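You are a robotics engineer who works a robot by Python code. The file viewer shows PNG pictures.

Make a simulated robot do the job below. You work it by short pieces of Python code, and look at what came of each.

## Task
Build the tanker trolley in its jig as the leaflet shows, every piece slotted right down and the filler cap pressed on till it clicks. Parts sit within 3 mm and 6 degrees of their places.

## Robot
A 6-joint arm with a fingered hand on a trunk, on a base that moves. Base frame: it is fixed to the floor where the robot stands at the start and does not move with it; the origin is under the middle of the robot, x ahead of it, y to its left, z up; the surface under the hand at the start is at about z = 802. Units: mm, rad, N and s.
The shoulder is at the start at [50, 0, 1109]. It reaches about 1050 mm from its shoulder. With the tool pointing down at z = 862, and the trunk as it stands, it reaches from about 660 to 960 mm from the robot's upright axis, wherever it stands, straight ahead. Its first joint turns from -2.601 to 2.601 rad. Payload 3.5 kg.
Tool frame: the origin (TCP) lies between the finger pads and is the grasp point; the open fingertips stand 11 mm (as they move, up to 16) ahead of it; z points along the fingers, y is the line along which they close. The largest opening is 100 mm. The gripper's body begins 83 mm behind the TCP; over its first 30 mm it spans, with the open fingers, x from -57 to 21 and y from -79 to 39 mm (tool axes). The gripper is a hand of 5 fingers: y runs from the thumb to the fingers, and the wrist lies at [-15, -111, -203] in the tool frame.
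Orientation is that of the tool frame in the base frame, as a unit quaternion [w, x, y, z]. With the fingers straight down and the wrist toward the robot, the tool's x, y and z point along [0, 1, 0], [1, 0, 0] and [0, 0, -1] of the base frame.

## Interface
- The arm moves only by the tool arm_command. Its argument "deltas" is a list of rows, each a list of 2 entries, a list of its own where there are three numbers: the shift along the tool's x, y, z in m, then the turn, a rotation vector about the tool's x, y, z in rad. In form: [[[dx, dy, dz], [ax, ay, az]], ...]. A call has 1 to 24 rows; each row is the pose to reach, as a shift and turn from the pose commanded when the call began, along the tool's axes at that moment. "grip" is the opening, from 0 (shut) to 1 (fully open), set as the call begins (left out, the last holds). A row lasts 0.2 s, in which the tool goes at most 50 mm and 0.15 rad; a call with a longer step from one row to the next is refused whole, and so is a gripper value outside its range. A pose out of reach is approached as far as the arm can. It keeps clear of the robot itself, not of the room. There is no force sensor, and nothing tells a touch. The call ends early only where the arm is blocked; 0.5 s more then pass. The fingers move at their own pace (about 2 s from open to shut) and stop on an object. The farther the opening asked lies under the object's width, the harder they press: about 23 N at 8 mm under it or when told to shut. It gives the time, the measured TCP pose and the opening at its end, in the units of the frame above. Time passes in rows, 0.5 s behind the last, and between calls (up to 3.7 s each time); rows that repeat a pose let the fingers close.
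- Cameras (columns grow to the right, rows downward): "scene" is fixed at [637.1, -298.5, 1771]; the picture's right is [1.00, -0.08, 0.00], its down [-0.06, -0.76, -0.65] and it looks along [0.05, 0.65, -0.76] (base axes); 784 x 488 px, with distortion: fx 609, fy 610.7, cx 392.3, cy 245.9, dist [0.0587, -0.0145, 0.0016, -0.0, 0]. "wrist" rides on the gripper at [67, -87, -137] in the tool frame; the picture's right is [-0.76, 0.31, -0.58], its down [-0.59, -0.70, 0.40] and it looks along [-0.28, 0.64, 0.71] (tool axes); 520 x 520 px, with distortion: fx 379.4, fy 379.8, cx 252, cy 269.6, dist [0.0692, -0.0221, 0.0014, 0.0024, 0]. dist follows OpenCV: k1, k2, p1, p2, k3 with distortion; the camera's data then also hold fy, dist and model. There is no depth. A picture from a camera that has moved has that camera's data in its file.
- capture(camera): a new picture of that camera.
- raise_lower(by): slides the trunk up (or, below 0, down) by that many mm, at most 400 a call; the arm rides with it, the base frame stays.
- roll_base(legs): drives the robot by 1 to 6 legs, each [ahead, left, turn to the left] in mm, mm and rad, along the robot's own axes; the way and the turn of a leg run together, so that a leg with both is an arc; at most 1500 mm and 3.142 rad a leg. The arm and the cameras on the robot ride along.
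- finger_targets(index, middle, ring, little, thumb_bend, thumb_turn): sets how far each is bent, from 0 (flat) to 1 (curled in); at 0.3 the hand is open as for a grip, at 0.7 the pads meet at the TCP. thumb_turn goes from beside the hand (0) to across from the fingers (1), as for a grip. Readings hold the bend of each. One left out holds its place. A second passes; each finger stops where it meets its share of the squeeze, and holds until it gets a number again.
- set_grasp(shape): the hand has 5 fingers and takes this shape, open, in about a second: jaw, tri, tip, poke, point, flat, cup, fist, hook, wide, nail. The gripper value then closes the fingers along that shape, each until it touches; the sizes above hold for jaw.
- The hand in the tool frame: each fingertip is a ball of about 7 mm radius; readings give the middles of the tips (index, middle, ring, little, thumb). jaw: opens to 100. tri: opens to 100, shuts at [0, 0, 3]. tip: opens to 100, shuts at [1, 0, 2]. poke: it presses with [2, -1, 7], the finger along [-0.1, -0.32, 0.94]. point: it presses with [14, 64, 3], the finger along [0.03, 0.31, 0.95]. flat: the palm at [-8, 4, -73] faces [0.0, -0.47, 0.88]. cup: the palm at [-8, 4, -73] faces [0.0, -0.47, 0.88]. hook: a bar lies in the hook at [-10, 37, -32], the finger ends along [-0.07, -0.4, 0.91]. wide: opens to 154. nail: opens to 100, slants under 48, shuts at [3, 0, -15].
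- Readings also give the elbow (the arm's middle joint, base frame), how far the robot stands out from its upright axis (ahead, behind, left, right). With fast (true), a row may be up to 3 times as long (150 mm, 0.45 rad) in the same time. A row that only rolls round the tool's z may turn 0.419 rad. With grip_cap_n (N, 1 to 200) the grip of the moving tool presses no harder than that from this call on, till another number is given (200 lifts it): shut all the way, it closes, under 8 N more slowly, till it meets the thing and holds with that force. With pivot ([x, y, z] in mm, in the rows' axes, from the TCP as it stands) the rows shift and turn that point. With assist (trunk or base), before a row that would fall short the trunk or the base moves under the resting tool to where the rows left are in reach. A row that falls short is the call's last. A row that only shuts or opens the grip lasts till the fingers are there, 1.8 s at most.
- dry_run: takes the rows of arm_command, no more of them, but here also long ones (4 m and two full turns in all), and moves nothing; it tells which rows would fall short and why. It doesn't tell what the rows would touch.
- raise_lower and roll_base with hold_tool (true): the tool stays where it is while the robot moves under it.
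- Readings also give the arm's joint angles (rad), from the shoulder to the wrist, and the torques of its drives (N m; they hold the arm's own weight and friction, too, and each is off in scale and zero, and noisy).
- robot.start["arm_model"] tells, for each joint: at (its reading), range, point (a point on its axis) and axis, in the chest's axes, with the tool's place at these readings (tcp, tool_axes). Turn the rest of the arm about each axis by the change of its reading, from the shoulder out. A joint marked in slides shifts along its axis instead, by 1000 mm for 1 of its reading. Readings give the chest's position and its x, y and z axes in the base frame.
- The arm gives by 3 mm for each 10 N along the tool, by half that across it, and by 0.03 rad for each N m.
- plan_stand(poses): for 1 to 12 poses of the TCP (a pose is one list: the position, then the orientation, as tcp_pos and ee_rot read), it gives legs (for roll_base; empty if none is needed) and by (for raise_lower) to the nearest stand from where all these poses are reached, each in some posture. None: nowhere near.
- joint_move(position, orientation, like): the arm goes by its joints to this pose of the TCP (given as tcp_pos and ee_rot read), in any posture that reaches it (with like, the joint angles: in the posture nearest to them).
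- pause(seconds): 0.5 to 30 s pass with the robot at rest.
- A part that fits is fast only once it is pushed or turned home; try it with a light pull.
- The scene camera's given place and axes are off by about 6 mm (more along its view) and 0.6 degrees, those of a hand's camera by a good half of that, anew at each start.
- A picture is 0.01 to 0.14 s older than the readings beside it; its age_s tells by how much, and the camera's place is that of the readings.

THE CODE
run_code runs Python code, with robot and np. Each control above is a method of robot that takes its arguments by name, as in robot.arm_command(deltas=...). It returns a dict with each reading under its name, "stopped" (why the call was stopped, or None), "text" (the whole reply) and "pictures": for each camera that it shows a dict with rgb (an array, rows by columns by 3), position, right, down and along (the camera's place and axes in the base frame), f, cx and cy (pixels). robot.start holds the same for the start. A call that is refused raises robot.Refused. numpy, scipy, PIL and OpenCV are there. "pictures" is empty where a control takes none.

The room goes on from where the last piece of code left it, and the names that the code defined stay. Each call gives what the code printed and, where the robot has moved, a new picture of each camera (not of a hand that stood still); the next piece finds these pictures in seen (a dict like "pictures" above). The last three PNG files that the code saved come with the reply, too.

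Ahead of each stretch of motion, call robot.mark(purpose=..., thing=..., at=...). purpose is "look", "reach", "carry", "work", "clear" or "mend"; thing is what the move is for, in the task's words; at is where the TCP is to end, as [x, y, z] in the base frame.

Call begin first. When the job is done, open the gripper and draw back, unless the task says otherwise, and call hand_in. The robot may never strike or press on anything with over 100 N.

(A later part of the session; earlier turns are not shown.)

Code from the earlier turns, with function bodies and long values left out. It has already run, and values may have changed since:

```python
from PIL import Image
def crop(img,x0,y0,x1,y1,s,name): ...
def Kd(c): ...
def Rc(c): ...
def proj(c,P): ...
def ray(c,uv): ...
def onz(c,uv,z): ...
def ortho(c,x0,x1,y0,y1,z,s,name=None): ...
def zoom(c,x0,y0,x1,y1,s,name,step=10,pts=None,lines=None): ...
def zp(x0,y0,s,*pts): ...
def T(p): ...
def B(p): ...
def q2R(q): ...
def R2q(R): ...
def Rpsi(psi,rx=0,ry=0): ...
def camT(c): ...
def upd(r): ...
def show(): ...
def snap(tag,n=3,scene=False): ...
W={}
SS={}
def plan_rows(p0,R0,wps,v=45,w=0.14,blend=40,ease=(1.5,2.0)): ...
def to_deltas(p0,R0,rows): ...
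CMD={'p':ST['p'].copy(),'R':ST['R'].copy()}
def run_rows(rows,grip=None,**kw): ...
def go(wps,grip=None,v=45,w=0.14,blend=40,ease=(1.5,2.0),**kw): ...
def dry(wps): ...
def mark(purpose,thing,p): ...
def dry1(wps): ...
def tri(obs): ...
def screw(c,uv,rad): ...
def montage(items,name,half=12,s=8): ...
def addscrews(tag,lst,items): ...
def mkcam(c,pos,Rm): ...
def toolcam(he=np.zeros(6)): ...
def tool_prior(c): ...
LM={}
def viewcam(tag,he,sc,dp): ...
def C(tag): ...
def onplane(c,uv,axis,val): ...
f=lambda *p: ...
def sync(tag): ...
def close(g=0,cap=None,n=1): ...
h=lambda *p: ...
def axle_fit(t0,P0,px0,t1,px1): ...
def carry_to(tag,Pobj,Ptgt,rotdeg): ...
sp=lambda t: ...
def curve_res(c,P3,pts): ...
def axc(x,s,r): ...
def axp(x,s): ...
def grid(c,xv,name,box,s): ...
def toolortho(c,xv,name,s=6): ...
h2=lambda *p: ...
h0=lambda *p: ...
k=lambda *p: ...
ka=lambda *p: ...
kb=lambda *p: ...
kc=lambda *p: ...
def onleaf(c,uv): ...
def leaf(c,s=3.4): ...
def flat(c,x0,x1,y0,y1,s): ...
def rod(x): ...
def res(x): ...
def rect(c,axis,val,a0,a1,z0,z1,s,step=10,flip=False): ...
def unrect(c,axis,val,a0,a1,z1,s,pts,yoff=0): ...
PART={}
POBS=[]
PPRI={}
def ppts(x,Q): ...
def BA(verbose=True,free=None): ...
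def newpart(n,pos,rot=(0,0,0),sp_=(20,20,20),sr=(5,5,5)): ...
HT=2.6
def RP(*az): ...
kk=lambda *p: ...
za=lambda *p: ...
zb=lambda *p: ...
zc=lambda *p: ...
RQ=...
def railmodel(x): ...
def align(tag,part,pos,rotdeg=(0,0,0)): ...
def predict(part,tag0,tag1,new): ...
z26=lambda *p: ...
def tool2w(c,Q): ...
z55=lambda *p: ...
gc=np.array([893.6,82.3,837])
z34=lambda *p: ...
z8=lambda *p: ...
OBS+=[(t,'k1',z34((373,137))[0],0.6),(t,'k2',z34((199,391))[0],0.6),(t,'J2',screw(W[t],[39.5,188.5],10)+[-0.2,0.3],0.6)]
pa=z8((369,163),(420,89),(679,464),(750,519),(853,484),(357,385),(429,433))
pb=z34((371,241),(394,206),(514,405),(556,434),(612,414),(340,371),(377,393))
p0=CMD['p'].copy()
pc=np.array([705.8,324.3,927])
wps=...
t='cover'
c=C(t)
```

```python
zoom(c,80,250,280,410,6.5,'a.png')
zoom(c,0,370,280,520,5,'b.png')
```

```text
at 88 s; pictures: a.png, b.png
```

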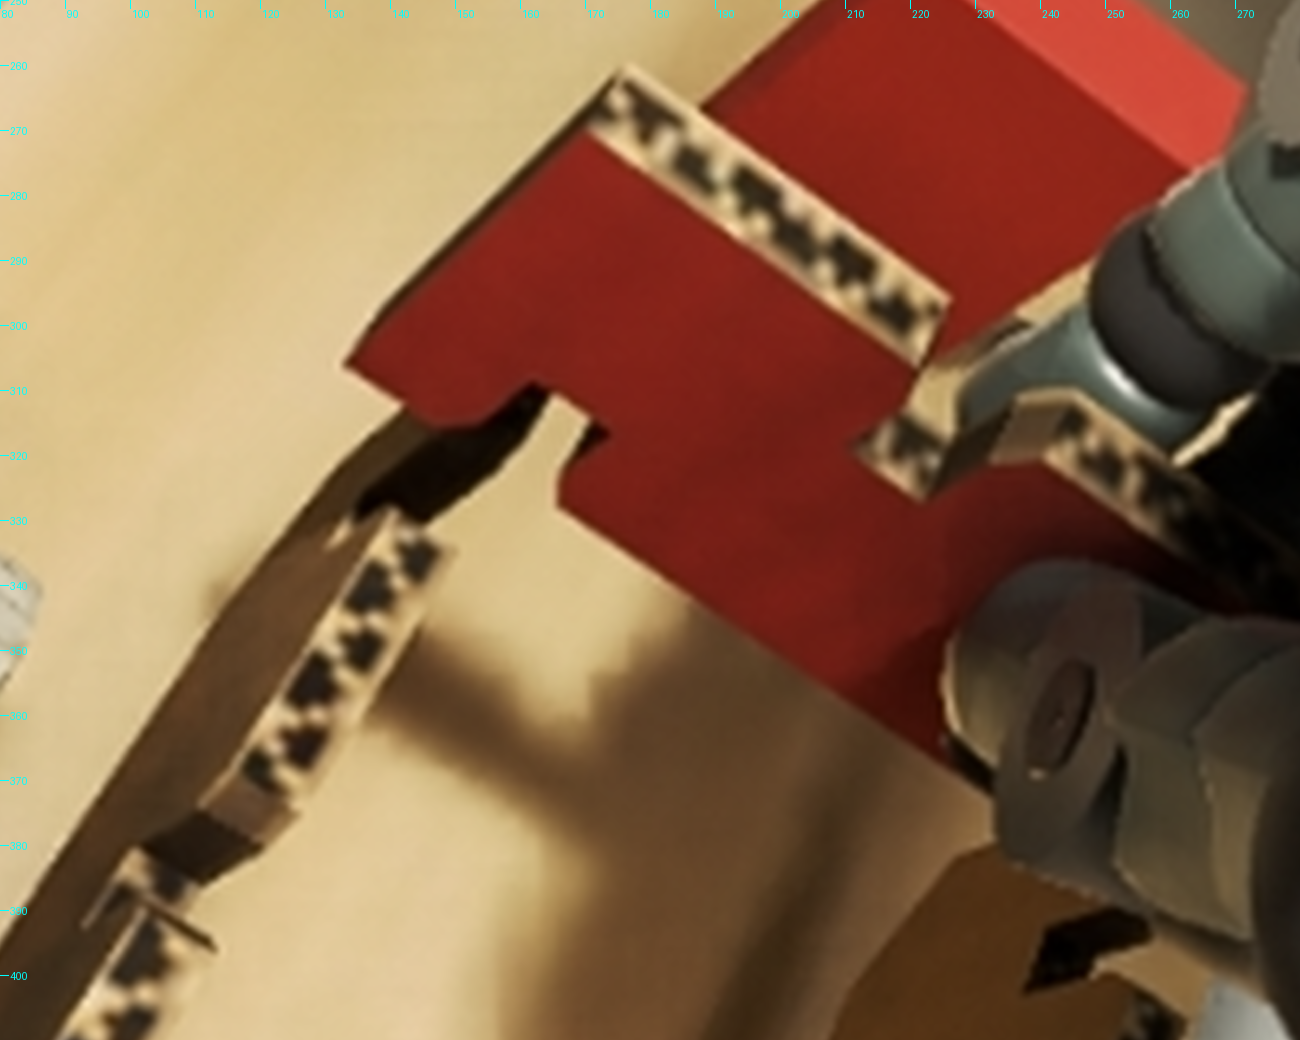

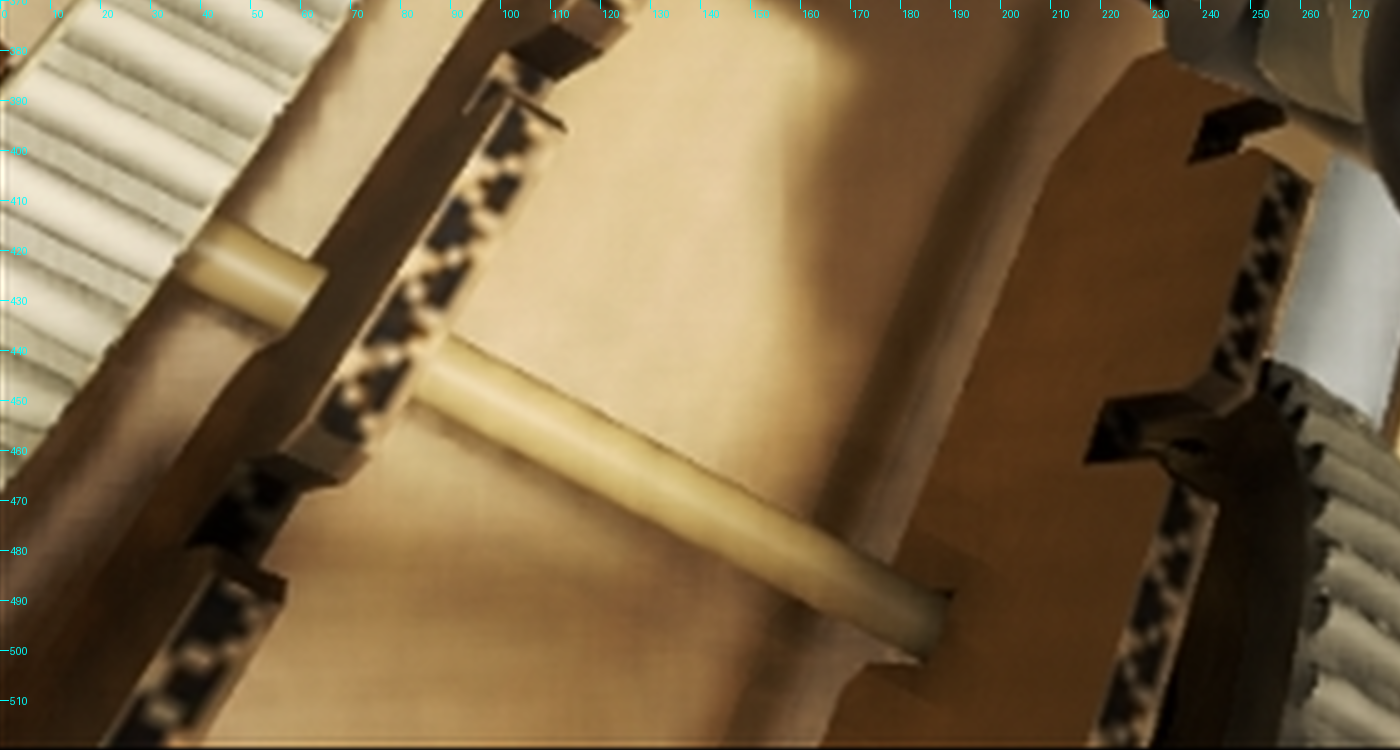

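```python
t='cover'; za=lambda *p: zp(80,250,6.5,*p); zb=lambda *p: zp(0,370,5,*p)
def RF(*az): return np.array([[HT,a,z] for a,z in az])
def CP(*az): return np.array([[a,-HT,z] for a,z in az])
def CF(*az): return np.array([[a,HT,z] for a,z in az])
OBS+=[(t,'J0',z26((363,311))[0],0.4),(t,'P1',z26((1067,838))[0],0.6)]
newpart('r2c',[667.8,214,834],sp_=(1,3,0.7),sr=(0.4,3,2)); newpart('r1c',[740.1,214,834],sp_=(1,3,0.7),sr=(0.4,3,2))
POBS.append((t,'r2c',np.r_[RP((81.25,35),(74.75,35),(45.25,35),(38.75,35),(73,52),(47,52),(37,52),(63.25,17)),RF((73,52),(47,52),(37,52))],zb((498,53),(464,114),(238,468),(186,545),(510,95),(303,428),(222,568),(330,269),(568,132),(368,454),(286,600)),0.7))
POBS.append((t,'r2c',np.r_[RP((105,52),(83,52),(106.75,35)),RF((105,52),(83,52))],za((390,510),(233,775),(327,549),(456,549),(299,812)),0.7))
POBS.append((t,'r1c',np.r_[RP((113.25,35),(106.75,35),(81.25,35),(74.75,35),(63.25,17),(56.75,17)),RF((105,52),(73,52))],zb((1206,117),(1186,164),(1103,402),(1085,464),(957,590),(921,663),(1313,184),(1217,507)),0.7))
newpart('crack',[893.3,81.8,806.7],rot=(0,0,-0.2),sp_=(2,0.7,0.5),sr=(2,0.2,0.5))
CQ=np.r_[CP((-48.5,40.5)),CF((-48.5,40.5)),CP((-21.25,29),(-14.75,29),(-13,40.5),(-39.25,13),(-32.75,13))]
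POBS.append(('cpre','crack',CQ,pa,0.7)); POBS.append(('cgrip','crack',CQ,pb,0.7))
BA(free=['crack'])
predict('crack','cgrip',t,'ch'); PPRI['ch']=(PPRI['ch'][0],np.r_[1,1,0.7,np.radians([2,2,2])])
POBS.append((t,'ch',np.r_[CQ,CP((-48.5,0),(-31,0))],za((586,130),(622,62),(849,449),(925,503),(1043,459),(533,380),(610,433),(345,364),(556,506)),0.7))
POBS.append((t,'ch',CP((-30,0),(30,0)),za((700,603),(990,797)),0.5,'line'))
print('pred',PART['ch'][:3],np.degrees(PART['ch'][3:]))
BA(free=[t,'r1c','r2c','ch'])
for n in ('r2c','r1c'): print(n,ppts(PART[n],[[0,110,52],[0,110,35]]))
print('cross slots',ppts(PART['ch'],[[-36,0,0],[36,0,0],[-36,0,13],[36,0,13]]))
def crossmodel(x):
    hp=[(0,40.5),(13,40.5),(14.75,36.5),(14.75,29),(21.25,29),(21.25,36.5),(23,40.5),(48.5,40.5),(48.5,0),(41,0),(39.25,4),(39.25,13),(32.75,13),(32.75,4),(31,0),(0,0)]
    return [ppts(x,CP(*(hp+[(-a,z) for a,z in hp[::-1]])))]
zoom(sp(t),295,180,355,230,14,'a.png',lines=[proj(C('scene'),L) for L in crossmodel(PART['ch'])])
c=C(t); zoom(c,0,240,300,520,4,'b.png',lines=[proj(c,L) for L in crossmodel(PART['ch'])+railmodel(PART['r1c'])[:1]+railmodel(PART['r2c'])[:1]])
```

```text
cgrip crack [0.0, -0.1, -0.7, 0.8, -0.5, 0.1, -0.9, -0.0, 0.5, 0.0, 0.4, -1.2, 1.6, 0.5]
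cpre crack [0.2, -0.7, -0.4, 0.2, -0.5, -0.1, 1.0, -0.1, 1.3, 0.0, -1.5, -0.3, 0.1, 0.4]
cost 11.9
views {}
crack [893.3  81.6 806.6] [-0.24, 0.03, -0.4] sd [0.2 0.3 0.4] [0.51, 0.18, 0.33]
pred [705.7 323.5 894.5] [ 0.2 -0.1 -0.4]
cover r2c [1.2, -0.4, -0.3, 0.4, 0.8, -1.7, -0.2, 0.7, 0.3, 1.0, 1.2, -1.0, -1.1, 0.6, 0.0, -0.9, -0.7, -0.2, 0.7, 0.1, -0.6, 0.4]
cover r2c [0.8, -0.1, -0.4, -0.3, -0.7, 0.7, -0.3, -0.2, -0.5, 0.1]
cover r1c [0.1, -0.9, 0.4, 0.4, 0.9, -0.3, -0.1, 0.6, -1.2, 0.2, 0.7, -0.1, -0.5, 0.0, -0.3, -0.1]
cover ch [-0.4, -0.3, 0.0, 1.1, 0.5, -0.3, 0.7, -0.2, 0.1, 0.2, -0.5, -0.5, -0.4, -0.4, 0.6, 0.5, -0.5, -0.4]
cover ch [0.0, -0.2]
cost 24.5
views {'cover': [-0.0, -0.2, 0.4]}
r1c [740.  213.2 833.9] [-0.08, 1.87, 0.03] sd [0.7 0.5 0.6] [0.33, 0.91, 0.49]
r2c [668.2 213.2 834.1] [-0.27, 1.0, -0.44] sd [0.5 0.5 0.6] [0.27, 0.47, 0.22]
ch [706.5 323.3 894.5] [-0.61, -1.14, -1.31] sd [0.4 0.5 0.6] [0.41, 0.41, 0.42]
r2c [[670.  323.5 885.6]
 [669.7 323.4 868.6]]
r1c [[741.6 323.3 885.7]
 [741.  323.3 868.7]]
cross slots [[670.5 324.2 893.8]
 [742.5 322.5 895.2]
 [670.3 324.3 906.8]
 [742.3 322.7 908.2]]
at 88 s; pictures: a.png, b.png
```

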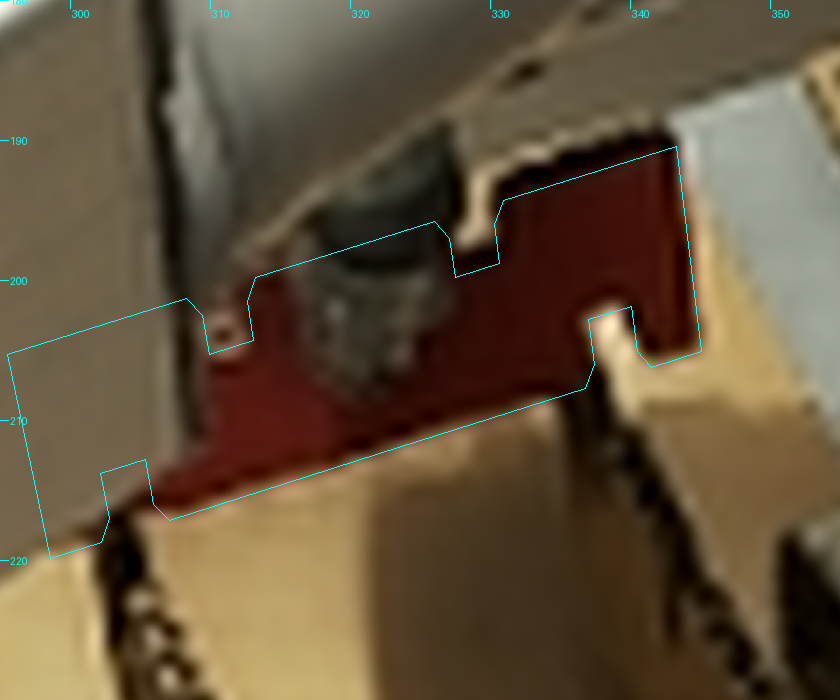

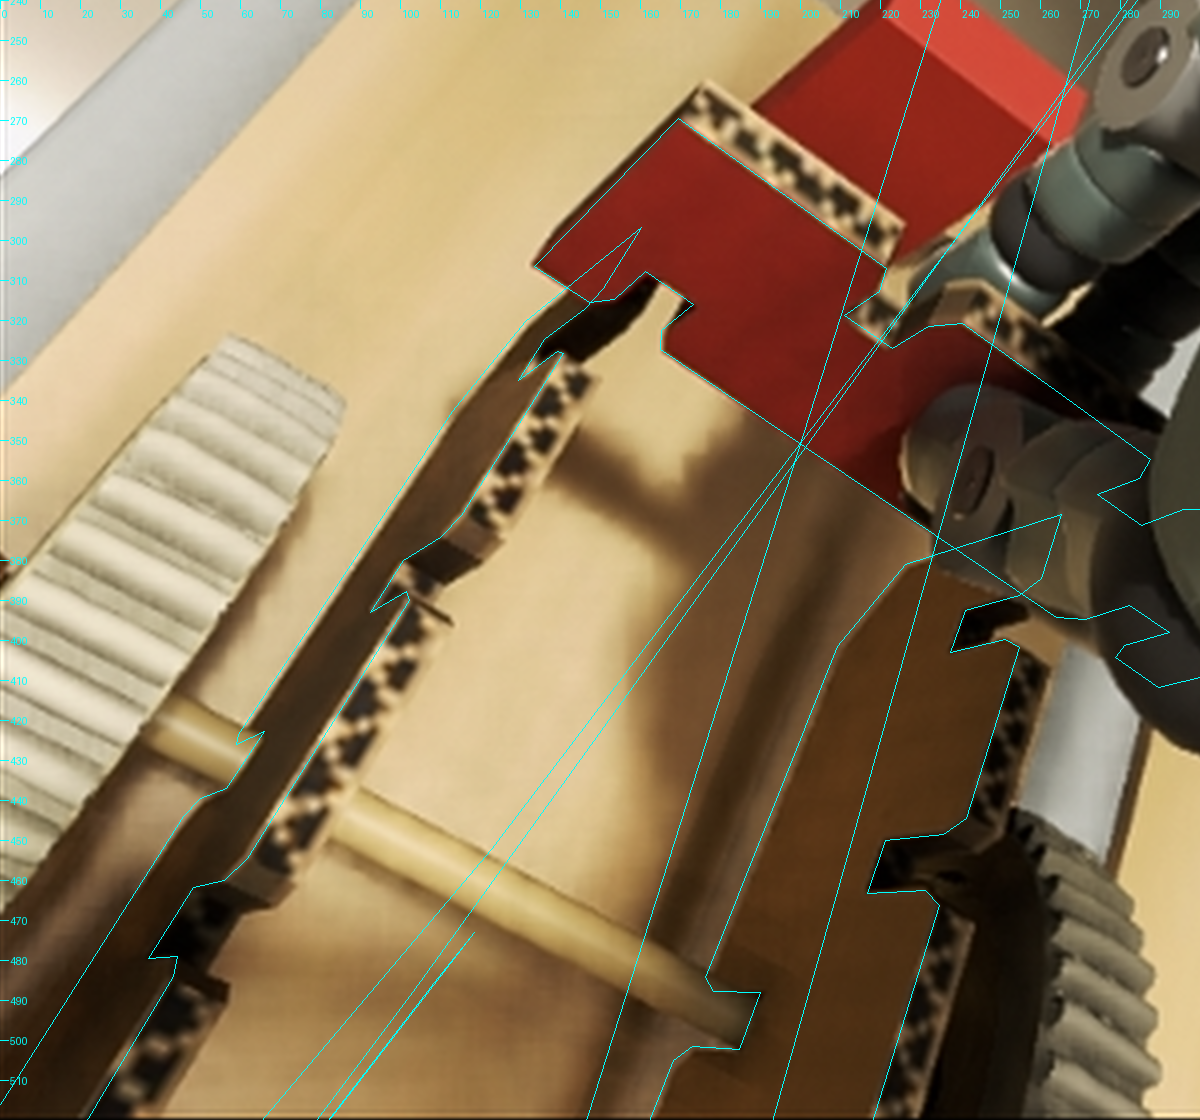

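```python
sync(t)
p1,R=align(t,'ch',[705.7,323.4,888],(-0.3,-0.4,-0.7)); p2=p1+[0,0,-33.2]; print(p1,p2)
mark('carry','red cross piece',p2)
rows=[(p1*0.5+CMD['p']*0.5,R),(p1,R)]+[(p1+(p2-p1)*k,R) for k in (0.1,0.22,0.38,0.54,0.7,0.85,0.96,1)]
r=run_rows(rows); show()
t='cin'; c=snap(t,scene=True); W[t]['sig']=(1.0,0.002); c=C(t)
predict('ch','cover',t,'cj')
zoom(c,0,180,340,520,3.6,'a.png',step=20,pts=np.r_[proj(c,ppts(PART['cj'],CQ)),proj(c,[LM[n] for n in ('J0','J1','po1')])])
zoom(SS[t],285,180,365,250,12,'b.png')
```

```text
[704.7 324.  920.5] [704.7 324.  887.3]
err p [ 1.  -1.7  1.5] rot(deg, table axes) [-0.13, -0.16, -0.2]
tcp [705.7 322.3 888.8] psi 90.23 zaxis [-0.0088, 0.0076, -0.9999] grip 0.1 tri stopped None t 89.7
  q [-0.408, 1.456, 0.0, 0.173, 0.635, -1.243, -1.311] tq [1.04, 11.73, 1.05, -2.63, 0.54, 0.16, -0.31] base [88.9, -18.6, 0.341] chest [90.2, -18.5, 1165.3]
  tips [[9.4, 7.1, 1.9], [-5.9, 6.1, 4.3], [-21.0, -18.8, -55.1], [-32.1, -17.4, -62.9], [1.3, -8.7, 2.4]] bend [0.7, 0.7, 1.0, 1.0, 0.69, 1.0]
at 90 s; pictures: scene, wrist, a.png, b.png
```

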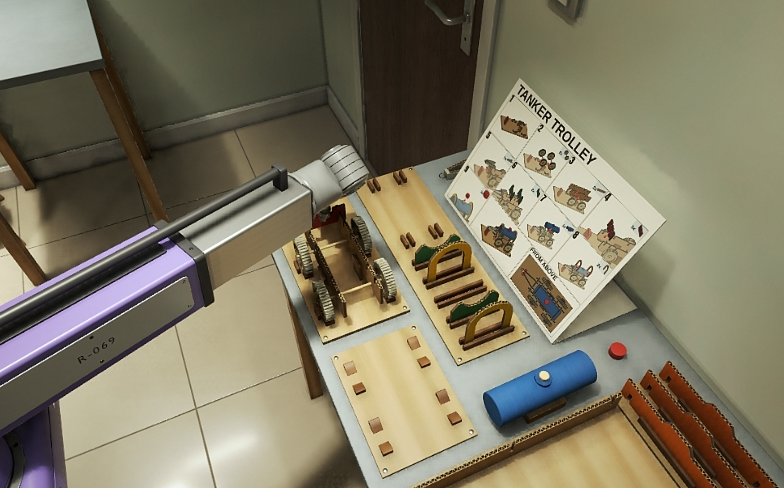

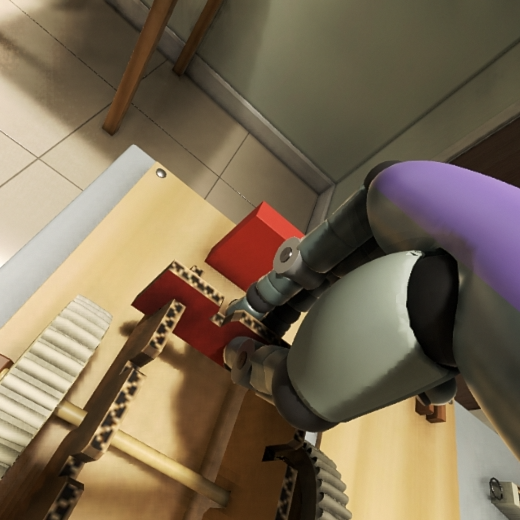

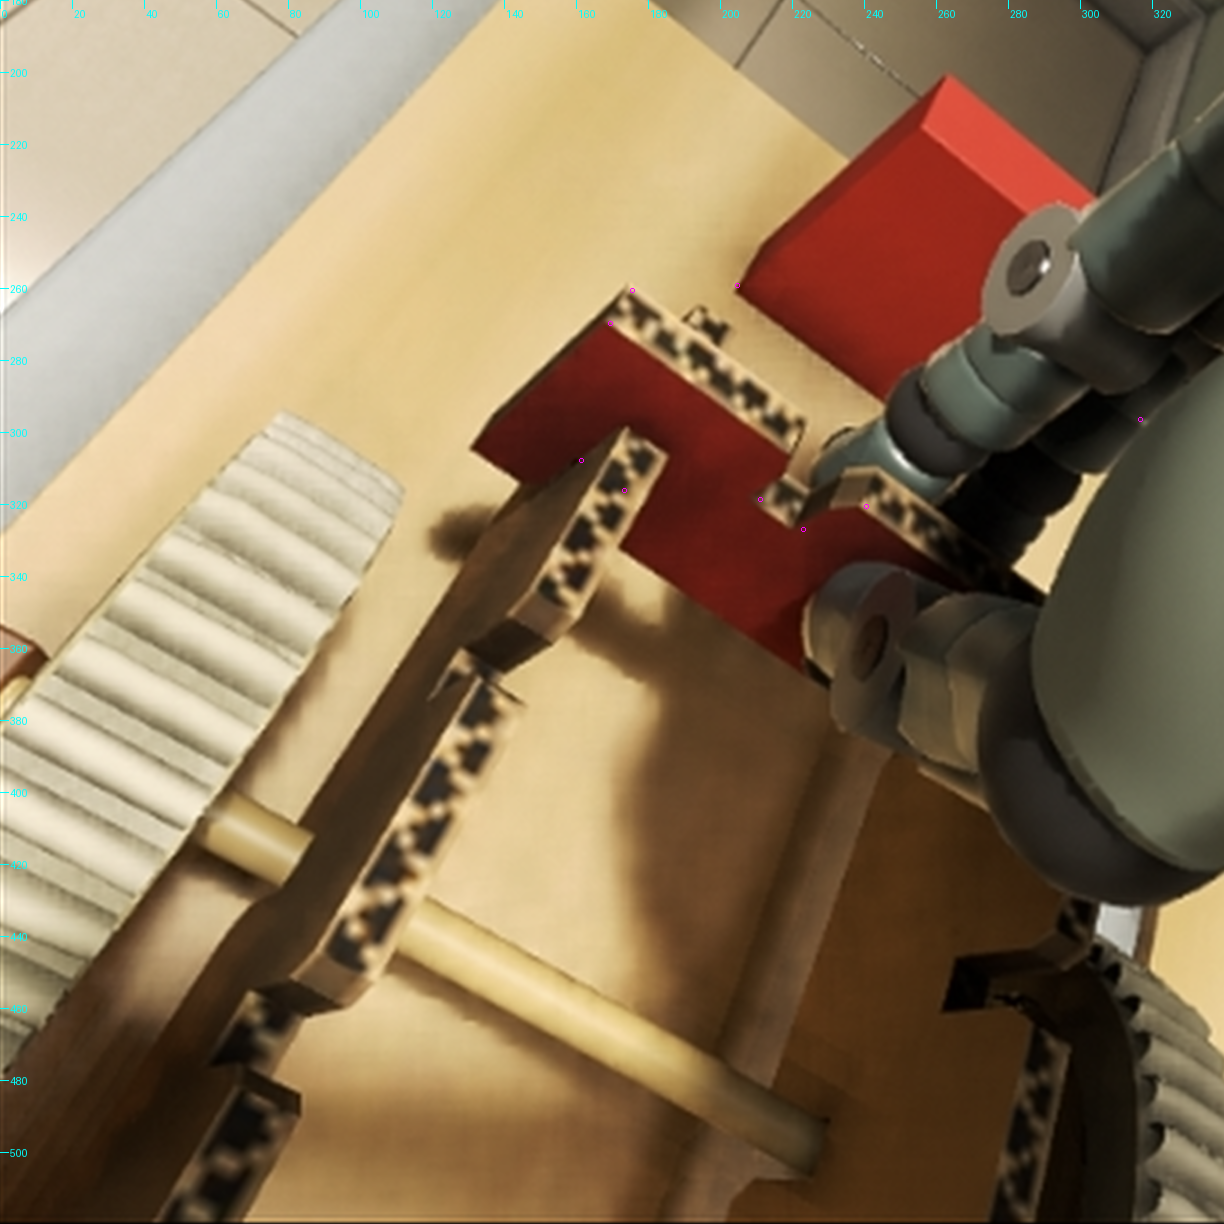

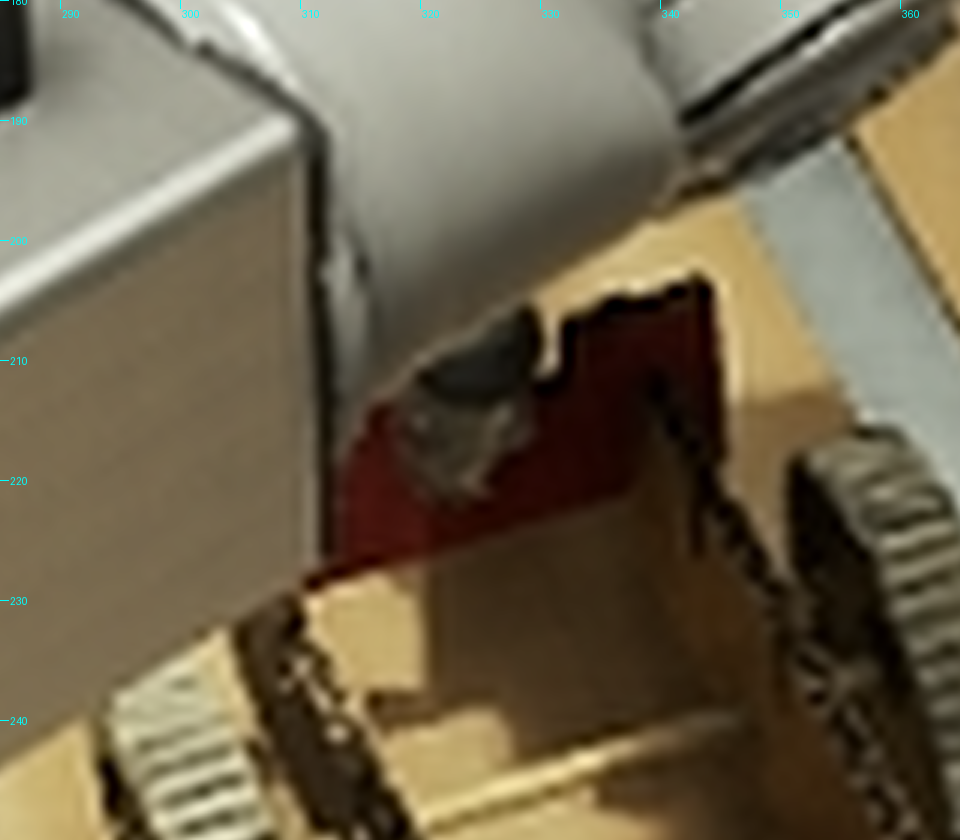

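```python
z36=lambda *p: zp(0,180,3.6,*p)
OBS+=[(t,'po1',z36((735,290))[0],0.8),(t,'J0',screw(W[t],[161,173],7.5),0.6)]
newpart('r2d',[668.2,213.2,834.1],sp_=(1,2,0.5),sr=(0.3,2,1)); newpart('r1d',[740.0,213.2,833.9],sp_=(1,2,0.5),sr=(0.3,2,1))
POBS.append((t,'r2d',np.r_[RP((105,52),(83,52),(81.25,35),(74.75,35),(73,52),(47,52),(45.25,35),(38.75,35),(63.25,17)),RF((105,52),(83,52),(73,52))],z36((626,428),(535,588),(462,650),(429,700),(478,678),(320,950),(252,990),(210,1065),(315,836),(667,454),(580,617),(523,707)),0.7))
POBS.append((t,'r1d',np.r_[RP((81.25,35),(74.75,35),(63.25,17)),RF((73,52))],z36((955,958),(941,1012),(832,1120),(1070,1048)),0.7))
PPRI['cj']=(PPRI['cj'][0],np.r_[1.5,1.5,1.5,np.radians([2,2,1.5])])
POBS.append((t,'cj',np.r_[CQ[:5],CP((-48.5,0))],z36((606,321),(627,284),(754,502),(794,529),(862,504),(470,448)),0.7))
POBS.append((t,'cj',CP((-30,0),(30,0)),z36((625,550),(800,668)),0.5,'line'))
BA(free=[t,'r1d','r2d','cj'])
for n in ('r2d','r1d'): print(n,ppts(PART[n],[[0,110,35]]))
print('cross slots',ppts(PART['cj'],[[-36,0,13],[36,0,13]]))
zoom(sp(t),295,190,355,240,14,'a.png',lines=[proj(C('scene'),L) for L in crossmodel(PART['cj'])])
```

```text
cin r2d [0.4, 0.2, -0.9, 0.9, 0.3, -0.9, 0.5, -0.1, 0.8, -0.2, -0.3, 0.6, 0.5, -0.2, -1.0, 0.5, 0.6, -1.7, -0.7, 0.2, -1.7, 0.3, 0.8, -0.6]
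cin r1d [1.0, -0.0, 0.7, 0.5, -0.9, -0.1, -0.8, -0.5]
cin cj [-0.3, -0.2, -0.0, 0.7, -0.0, -1.4, 0.8, -0.5, -0.1, 0.6, 0.3, -0.0]
cin cj [-0.2, -0.3]
cost 22.7
views {'cin': [-0.1, 0.6, -0.4]}
r1d [740.4 212.1 834. ] [0.05, 1.08, 0.34] sd [0.8 0.6 0.5] [0.29, 1.0, 0.74]
r2d [668.5 212.5 834.1] [-0.4, 0.65, -0.1] sd [0.5 0.5 0.4] [0.27, 0.49, 0.25]
cj [704.7 323.  855.6] [0.36, 0.58, -0.29] sd [0.5 0.7 0.9] [0.44, 0.5, 0.46]
r2d [[669.  322.7 868.4]]
r1d [[740.4 322.1 869.1]]
cross slots [[668.9 323.1 869. ]
 [740.9 322.8 868.2]]
at 90 s; pictures: a.png
```

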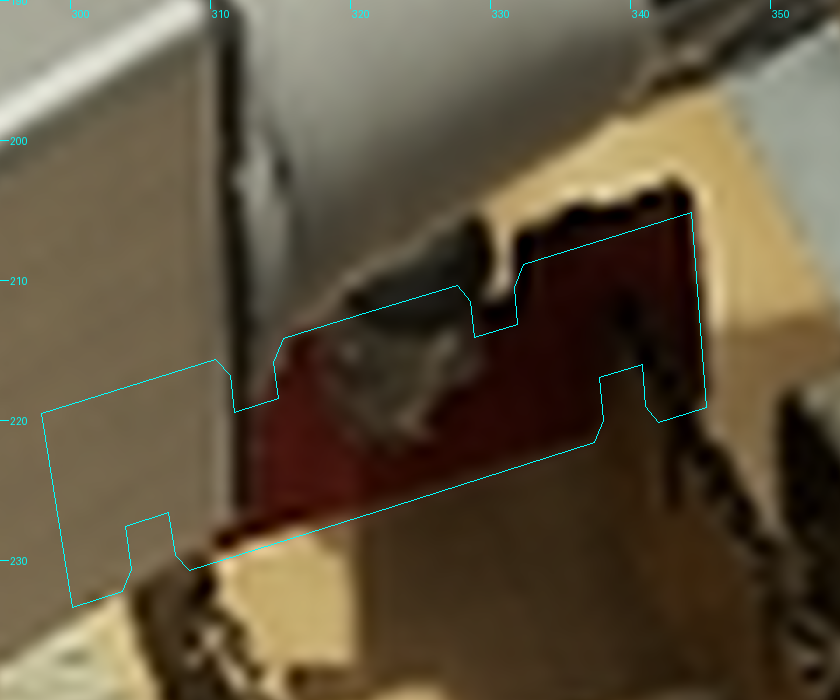

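```python
zoom(W['r2pre'],140,80,270,225,8,'a.png')
im=[np.array(zoom(W['r1over2'],130,0,230,45,9,None)),np.array(zoom(W['r1al'],180,25,280,100,9,None))]
Image.fromarray(np.vstack(im)).save('b.png')
im=[np.array(zoom(W['cover'],430,460,520,520,10,None)),np.array(zoom(W['r1back'],185,0,275,65,10,None))]
Image.fromarray(np.vstack(im)).save('c.png')
```

```text
at 90 s; pictures: a.png, b.png, c.png
```

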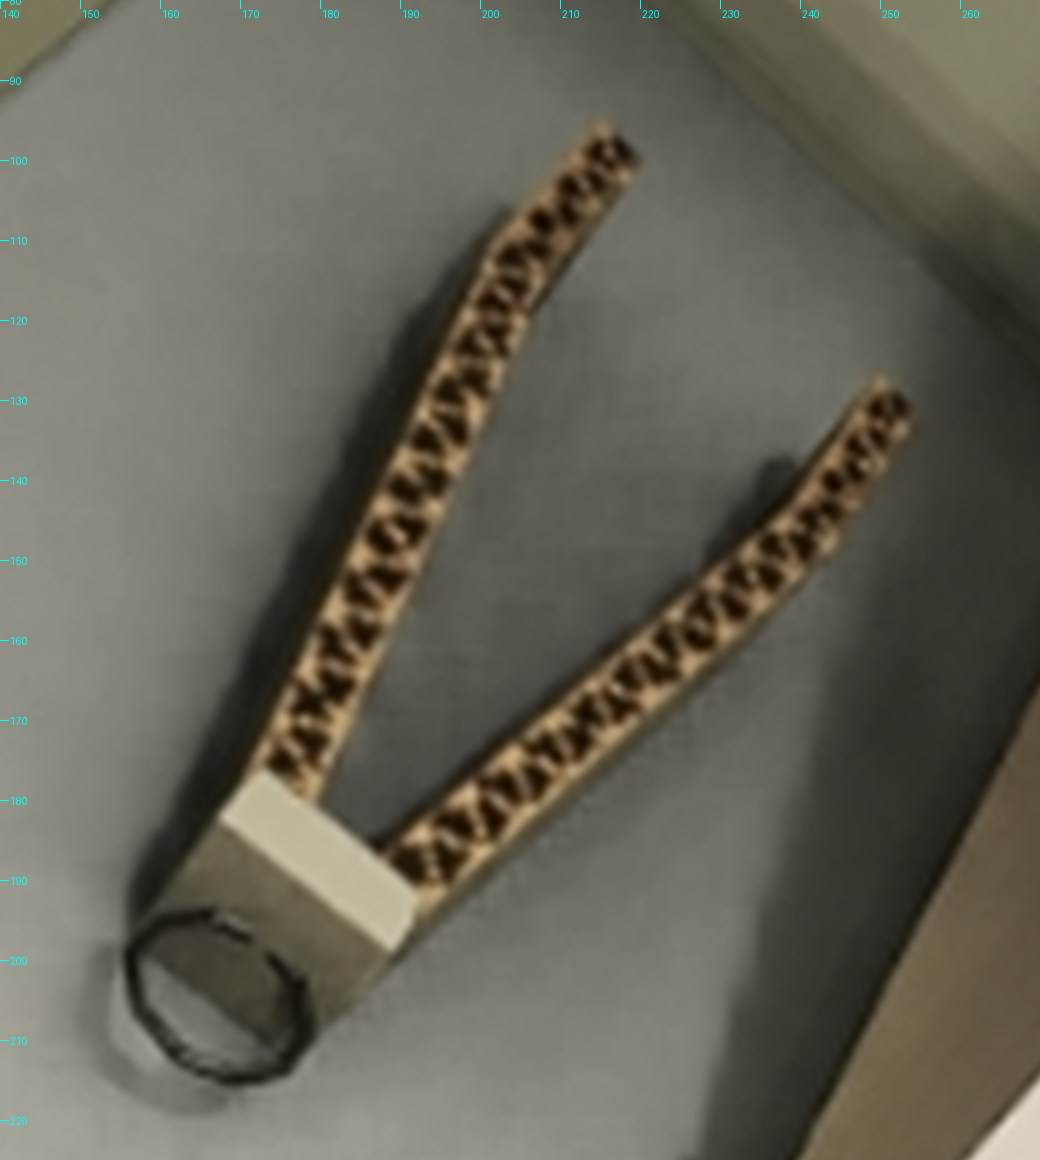

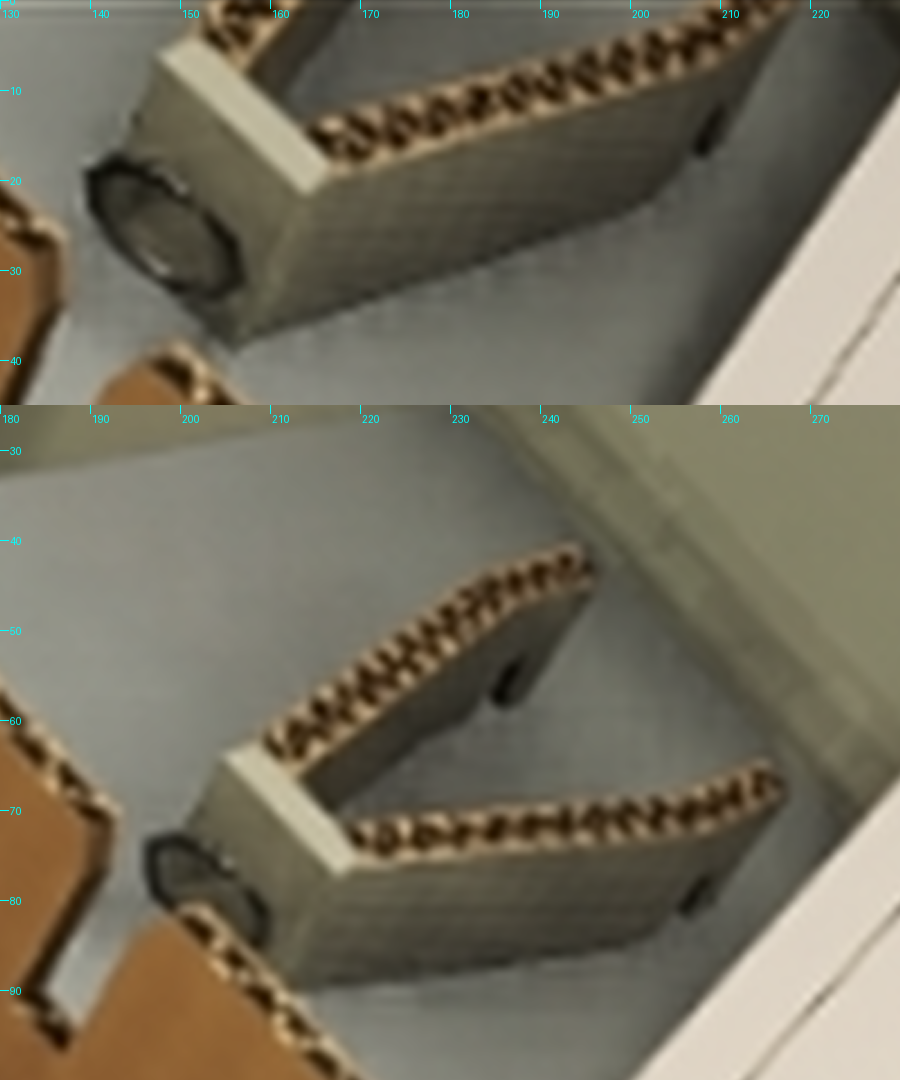

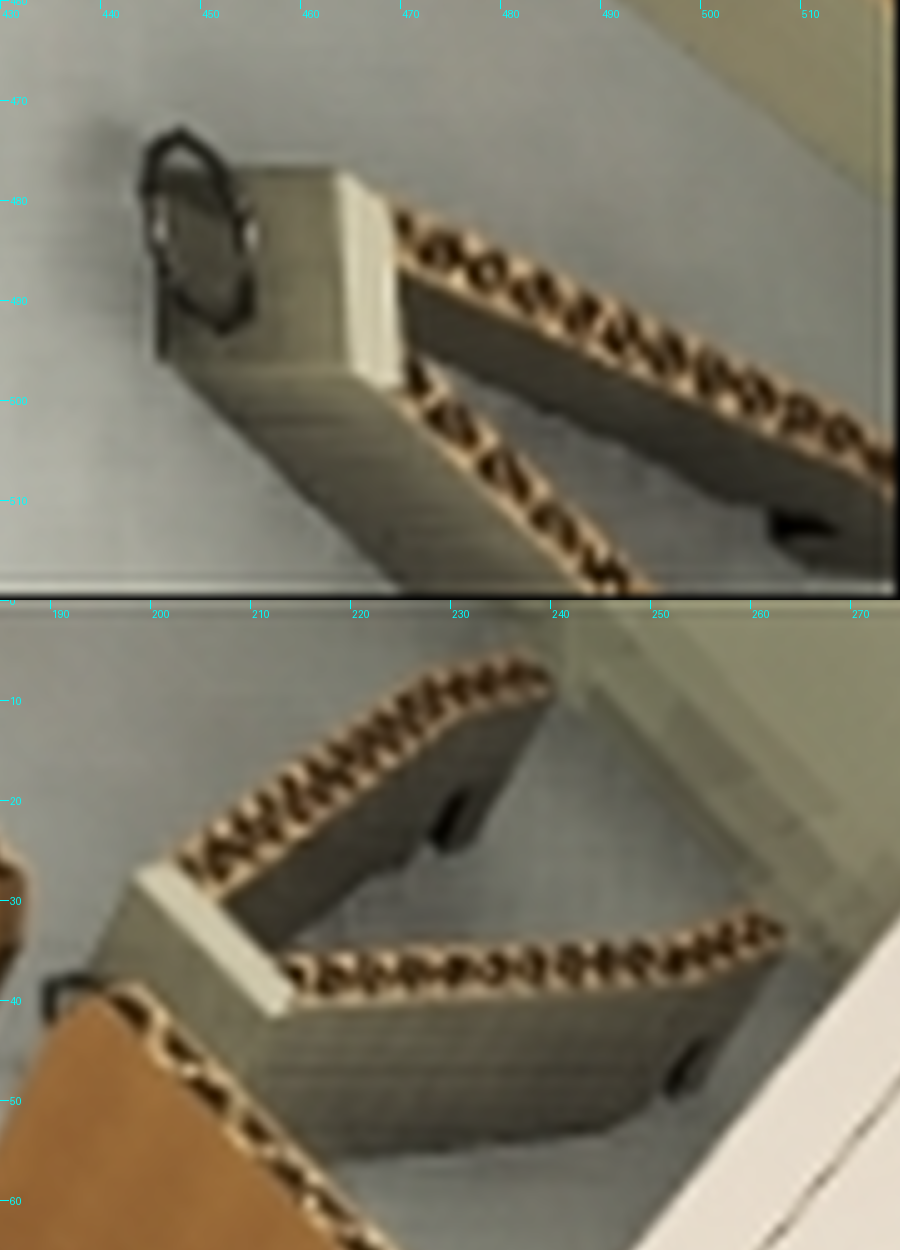

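```python
A_=lambda *p: zp(140,80,8,*p)            # r2pre
B1=lambda *p: zp(130,0,9,*p); B2=lambda p: zp(180,25,9,(p[0],p[1]-405))[0]
C1=lambda *p: zp(430,460,10,*p); C2=lambda p: zp(185,0,10,(p[0],p[1]-600))[0]
R1=lambda *p: zp(180,60,9,*p)            # r1pre
pts={'nose top L':[('r2pre',A_((219,817))[0]),('r1pre',R1((241,746))[0]),('r1over2',B1((160,57))[0]),('r1al',B2((224,757))),('cover',C1((338,175))[0]),('r1back',C2((134,877)))],
'nose top R':[('r2pre',A_((392,952))[0]),('r1pre',R1((399,890))[0]),('r1over2',B1((308,194))[0]),('r1al',B2((341,876))),('cover',C1((355,372))[0]),('r1back',C2((276,1018)))],
'rear L':[('r2pre',A_((620,140))[0]),('r1pre',R1((573,150))[0]),('r1al',B2((588,562))),('r1back',C2((538,668)))],
'rear R':[('r2pre',A_((900,393))[0]),('r1pre',R1((838,410))[0]),('r1al',B2((778,777))),('r1back',C2((775,920)))],
'nose foot R':[('r1over2',B1((238,349))[0]),('cover',C1((160,362))[0]),('r1al',B2((290,992)))],
'ring':[('r2pre',A_((218,997))[0]),('r1pre',R1((232,930))[0]),('r1over2',B1((165,230))[0]),('cover',C1((198,232))[0])]}
for k,v in pts.items(): print(k,tri([(C(a),b) for a,b in v]))
for t_ in ('r2pre','r1pre'):
    print(t_,onz(C(t_),{'r2pre':A_((605,120),(640,158),(880,372),(915,415),(500,225),(835,555),(252,770),(420,915)),'r1pre':R1((555,128),(592,172),(820,390),(856,432))}[t_],834))
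print('slot R',onplane(C('r1back'),[C2((700,1042)),C2((668,1095)),C2((610,1130)),C2((695,1092))],1,383))
print('leaflet corner',tri([(C('r2pre'),h0((470,613))[0]),(C('r1pre'),h0((533,502))[0]),(C('r2lift'),z26((469,358))[0]),(C('s2'),[412/2.2,219/2.2])]))
print('leaflet top',onleaf(C('scene'),[[520,78.5]]),onleaf(C('r2pre'),h0((1005,0))))
print('table corner',onz(C('r2pre'),h0((415,113),(30,430)),803.5),'rear prop',onz(C('r2pre'),h0((620,312)),803.5))
```

```text
nose top L (array([1026.4,  403.7,  818.8]), [[-0.0, -0.6], [-0.4, 0.5], [-0.1, 0.5], [0.3, 0.0], [-0.2, -0.2], [0.4, -0.5]])
nose top R (array([1026. ,  385.6,  819.4]), [[0.5, -0.2], [0.1, -0.0], [-0.2, 0.4], [-0.3, -0.1], [-0.3, 0.3], [0.0, -0.6]])
rear L (array([1138.9,  413.8,  819.4]), [[-0.1, -0.1], [-0.4, 0.3], [-0.1, 0.2], [0.5, -0.3]])
rear R (array([1138.6,  375.5,  819.6]), [[-0.2, 0.0], [-0.4, 0.2], [0.1, 0.0], [0.4, -0.2]])
nose foot R (array([1006. ,  378.7,  814.2]), [[1.9, 0.8], [0.7, -0.3], [-1.7, -0.0]])
ring (array([1018.1,  394.8,  809.9]), [[0.2, -0.1], [0.1, 0.1], [-0.2, 0.1], [0.1, -0.1]])
r2pre [[1116.9  414.7  834. ]
 [1116.2  410.   834. ]
 [1116.9  379.8  834. ]
 [1115.4  374.5  834. ]
 [1092.8  415.6  834. ]
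 [1089.   373.9  834. ]
 [1017.6  403.2  834. ]
 [1016.6  386.5  834. ]]
r1pre [[1113.3  415.5  834. ]
 [1112.2  410.2  834. ]
 [1113.1  380.   834. ]
 [1112.1  374.6  834. ]]
slot R [[1171.7  383.   790.1]
 [1172.5  383.   782.1]
 [1155.7  383.   780.4]
 [1184.7  383.   780. ]]
leaflet corner (array([994.8, 341.2, 803.5]), [[-1.1, -0.1], [0.7, -0.7], [0.1, 0.9], [0.2, -0.1]])
leaflet top [[1150.   347.  1058.4]] [[1103.6  340.7  979.1]]
table corner [[1186.6  458.9  803.5]
 [ 961.9  460.6  803.5]] rear prop [[1182.2  342.4  803.5]]
at 90 s; pictures: none, as the robot has not moved
```

```python
def Rlean(psi,al): return Rpsi(psi,0,-al)
print(Rlean(90,20).round(2).tolist())
sync('cin'); p0=CMD['p'].copy()
mark('clear','red cross piece',p0+[0,0,45])
r=close(0.14)
r=go([(p0+[0,0,45],CMD['R'].copy(),25)]); show()
c=snap('cup',n=2)
mark('reach','drawbar',[1020,405,880])
r=upd(robot.roll_base(legs=[[106,117,0]])); show()
t='dbase'; c=snap(t,scene=True); W[t]['sig']=(2,0.004); sync(t)
gd=np.array([1043,405,817.]); Rd=Rlean(90,20)
wps=[(gd+[-22,0,62],Rd)]
print(dry1(wps+[(gd,Rd)]))
zoom(SS[t],275,170,410,335,7,'b.png')
zoom(W['cup'],0,180,340,520,3.6,'a.png',step=20)
```

```text
[[-0.94, 0.0, 0.34], [0.0, 1.0, -0.0], [-0.34, 0.0, -0.94]]
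err p [ 0.3 -1.6  1.5] rot(deg, table axes) [-0.04, 0.03, -0.04]
err p [ 1.7 -0.2  0.2] rot(deg, table axes) [-0.04, 0.03, 0.2]
tcp [707.  323.6 932.7] psi 90.48 zaxis [-0.0089, 0.0076, -0.9999] grip 16.4 tri stopped None t 92.5
  q [-0.408, 1.524, 0.0, 0.169, 0.623, -1.299, -1.269] tq [1.2, 11.54, 1.01, -0.87, 0.62, 0.07, -0.21] base [88.9, -18.6, 0.341] chest [90.2, -18.5, 1165.3]
  tips [[9.3, 14.7, 3.3], [-9.5, 14.2, 3.2], [-23.4, -15.8, -40.4], [-32.4, -16.0, -49.2], [0.2, -14.5, 3.3]] bend [0.65, 0.64, 0.94, 0.96, 0.64, 1.0]
tcp [813.7 440.5 932.1] psi 90.48 zaxis [-0.0089, 0.0076, -0.9999] grip 16.4 tri stopped None t 94.2
  q [-0.408, 1.524, 0.0, 0.169, 0.623, -1.299, -1.269] tq [1.05, 11.81, 1.19, -0.94, 0.52, 0.15, -0.23] base [150.4, 131.4, 0.346] chest [150.9, 129.7, 1165.6]
  tips [[9.3, 14.7, 3.3], [-9.5, 14.2, 3.2], [-23.4, -15.8, -40.4], [-32.4, -16.0, -49.2], [0.2, -14.5, 3.3]] bend [0.65, 0.64, 0.94, 0.96, 0.64, 1.0]
every row is in reach
at 94 s; pictures: scene, wrist, b.png, a.png
```

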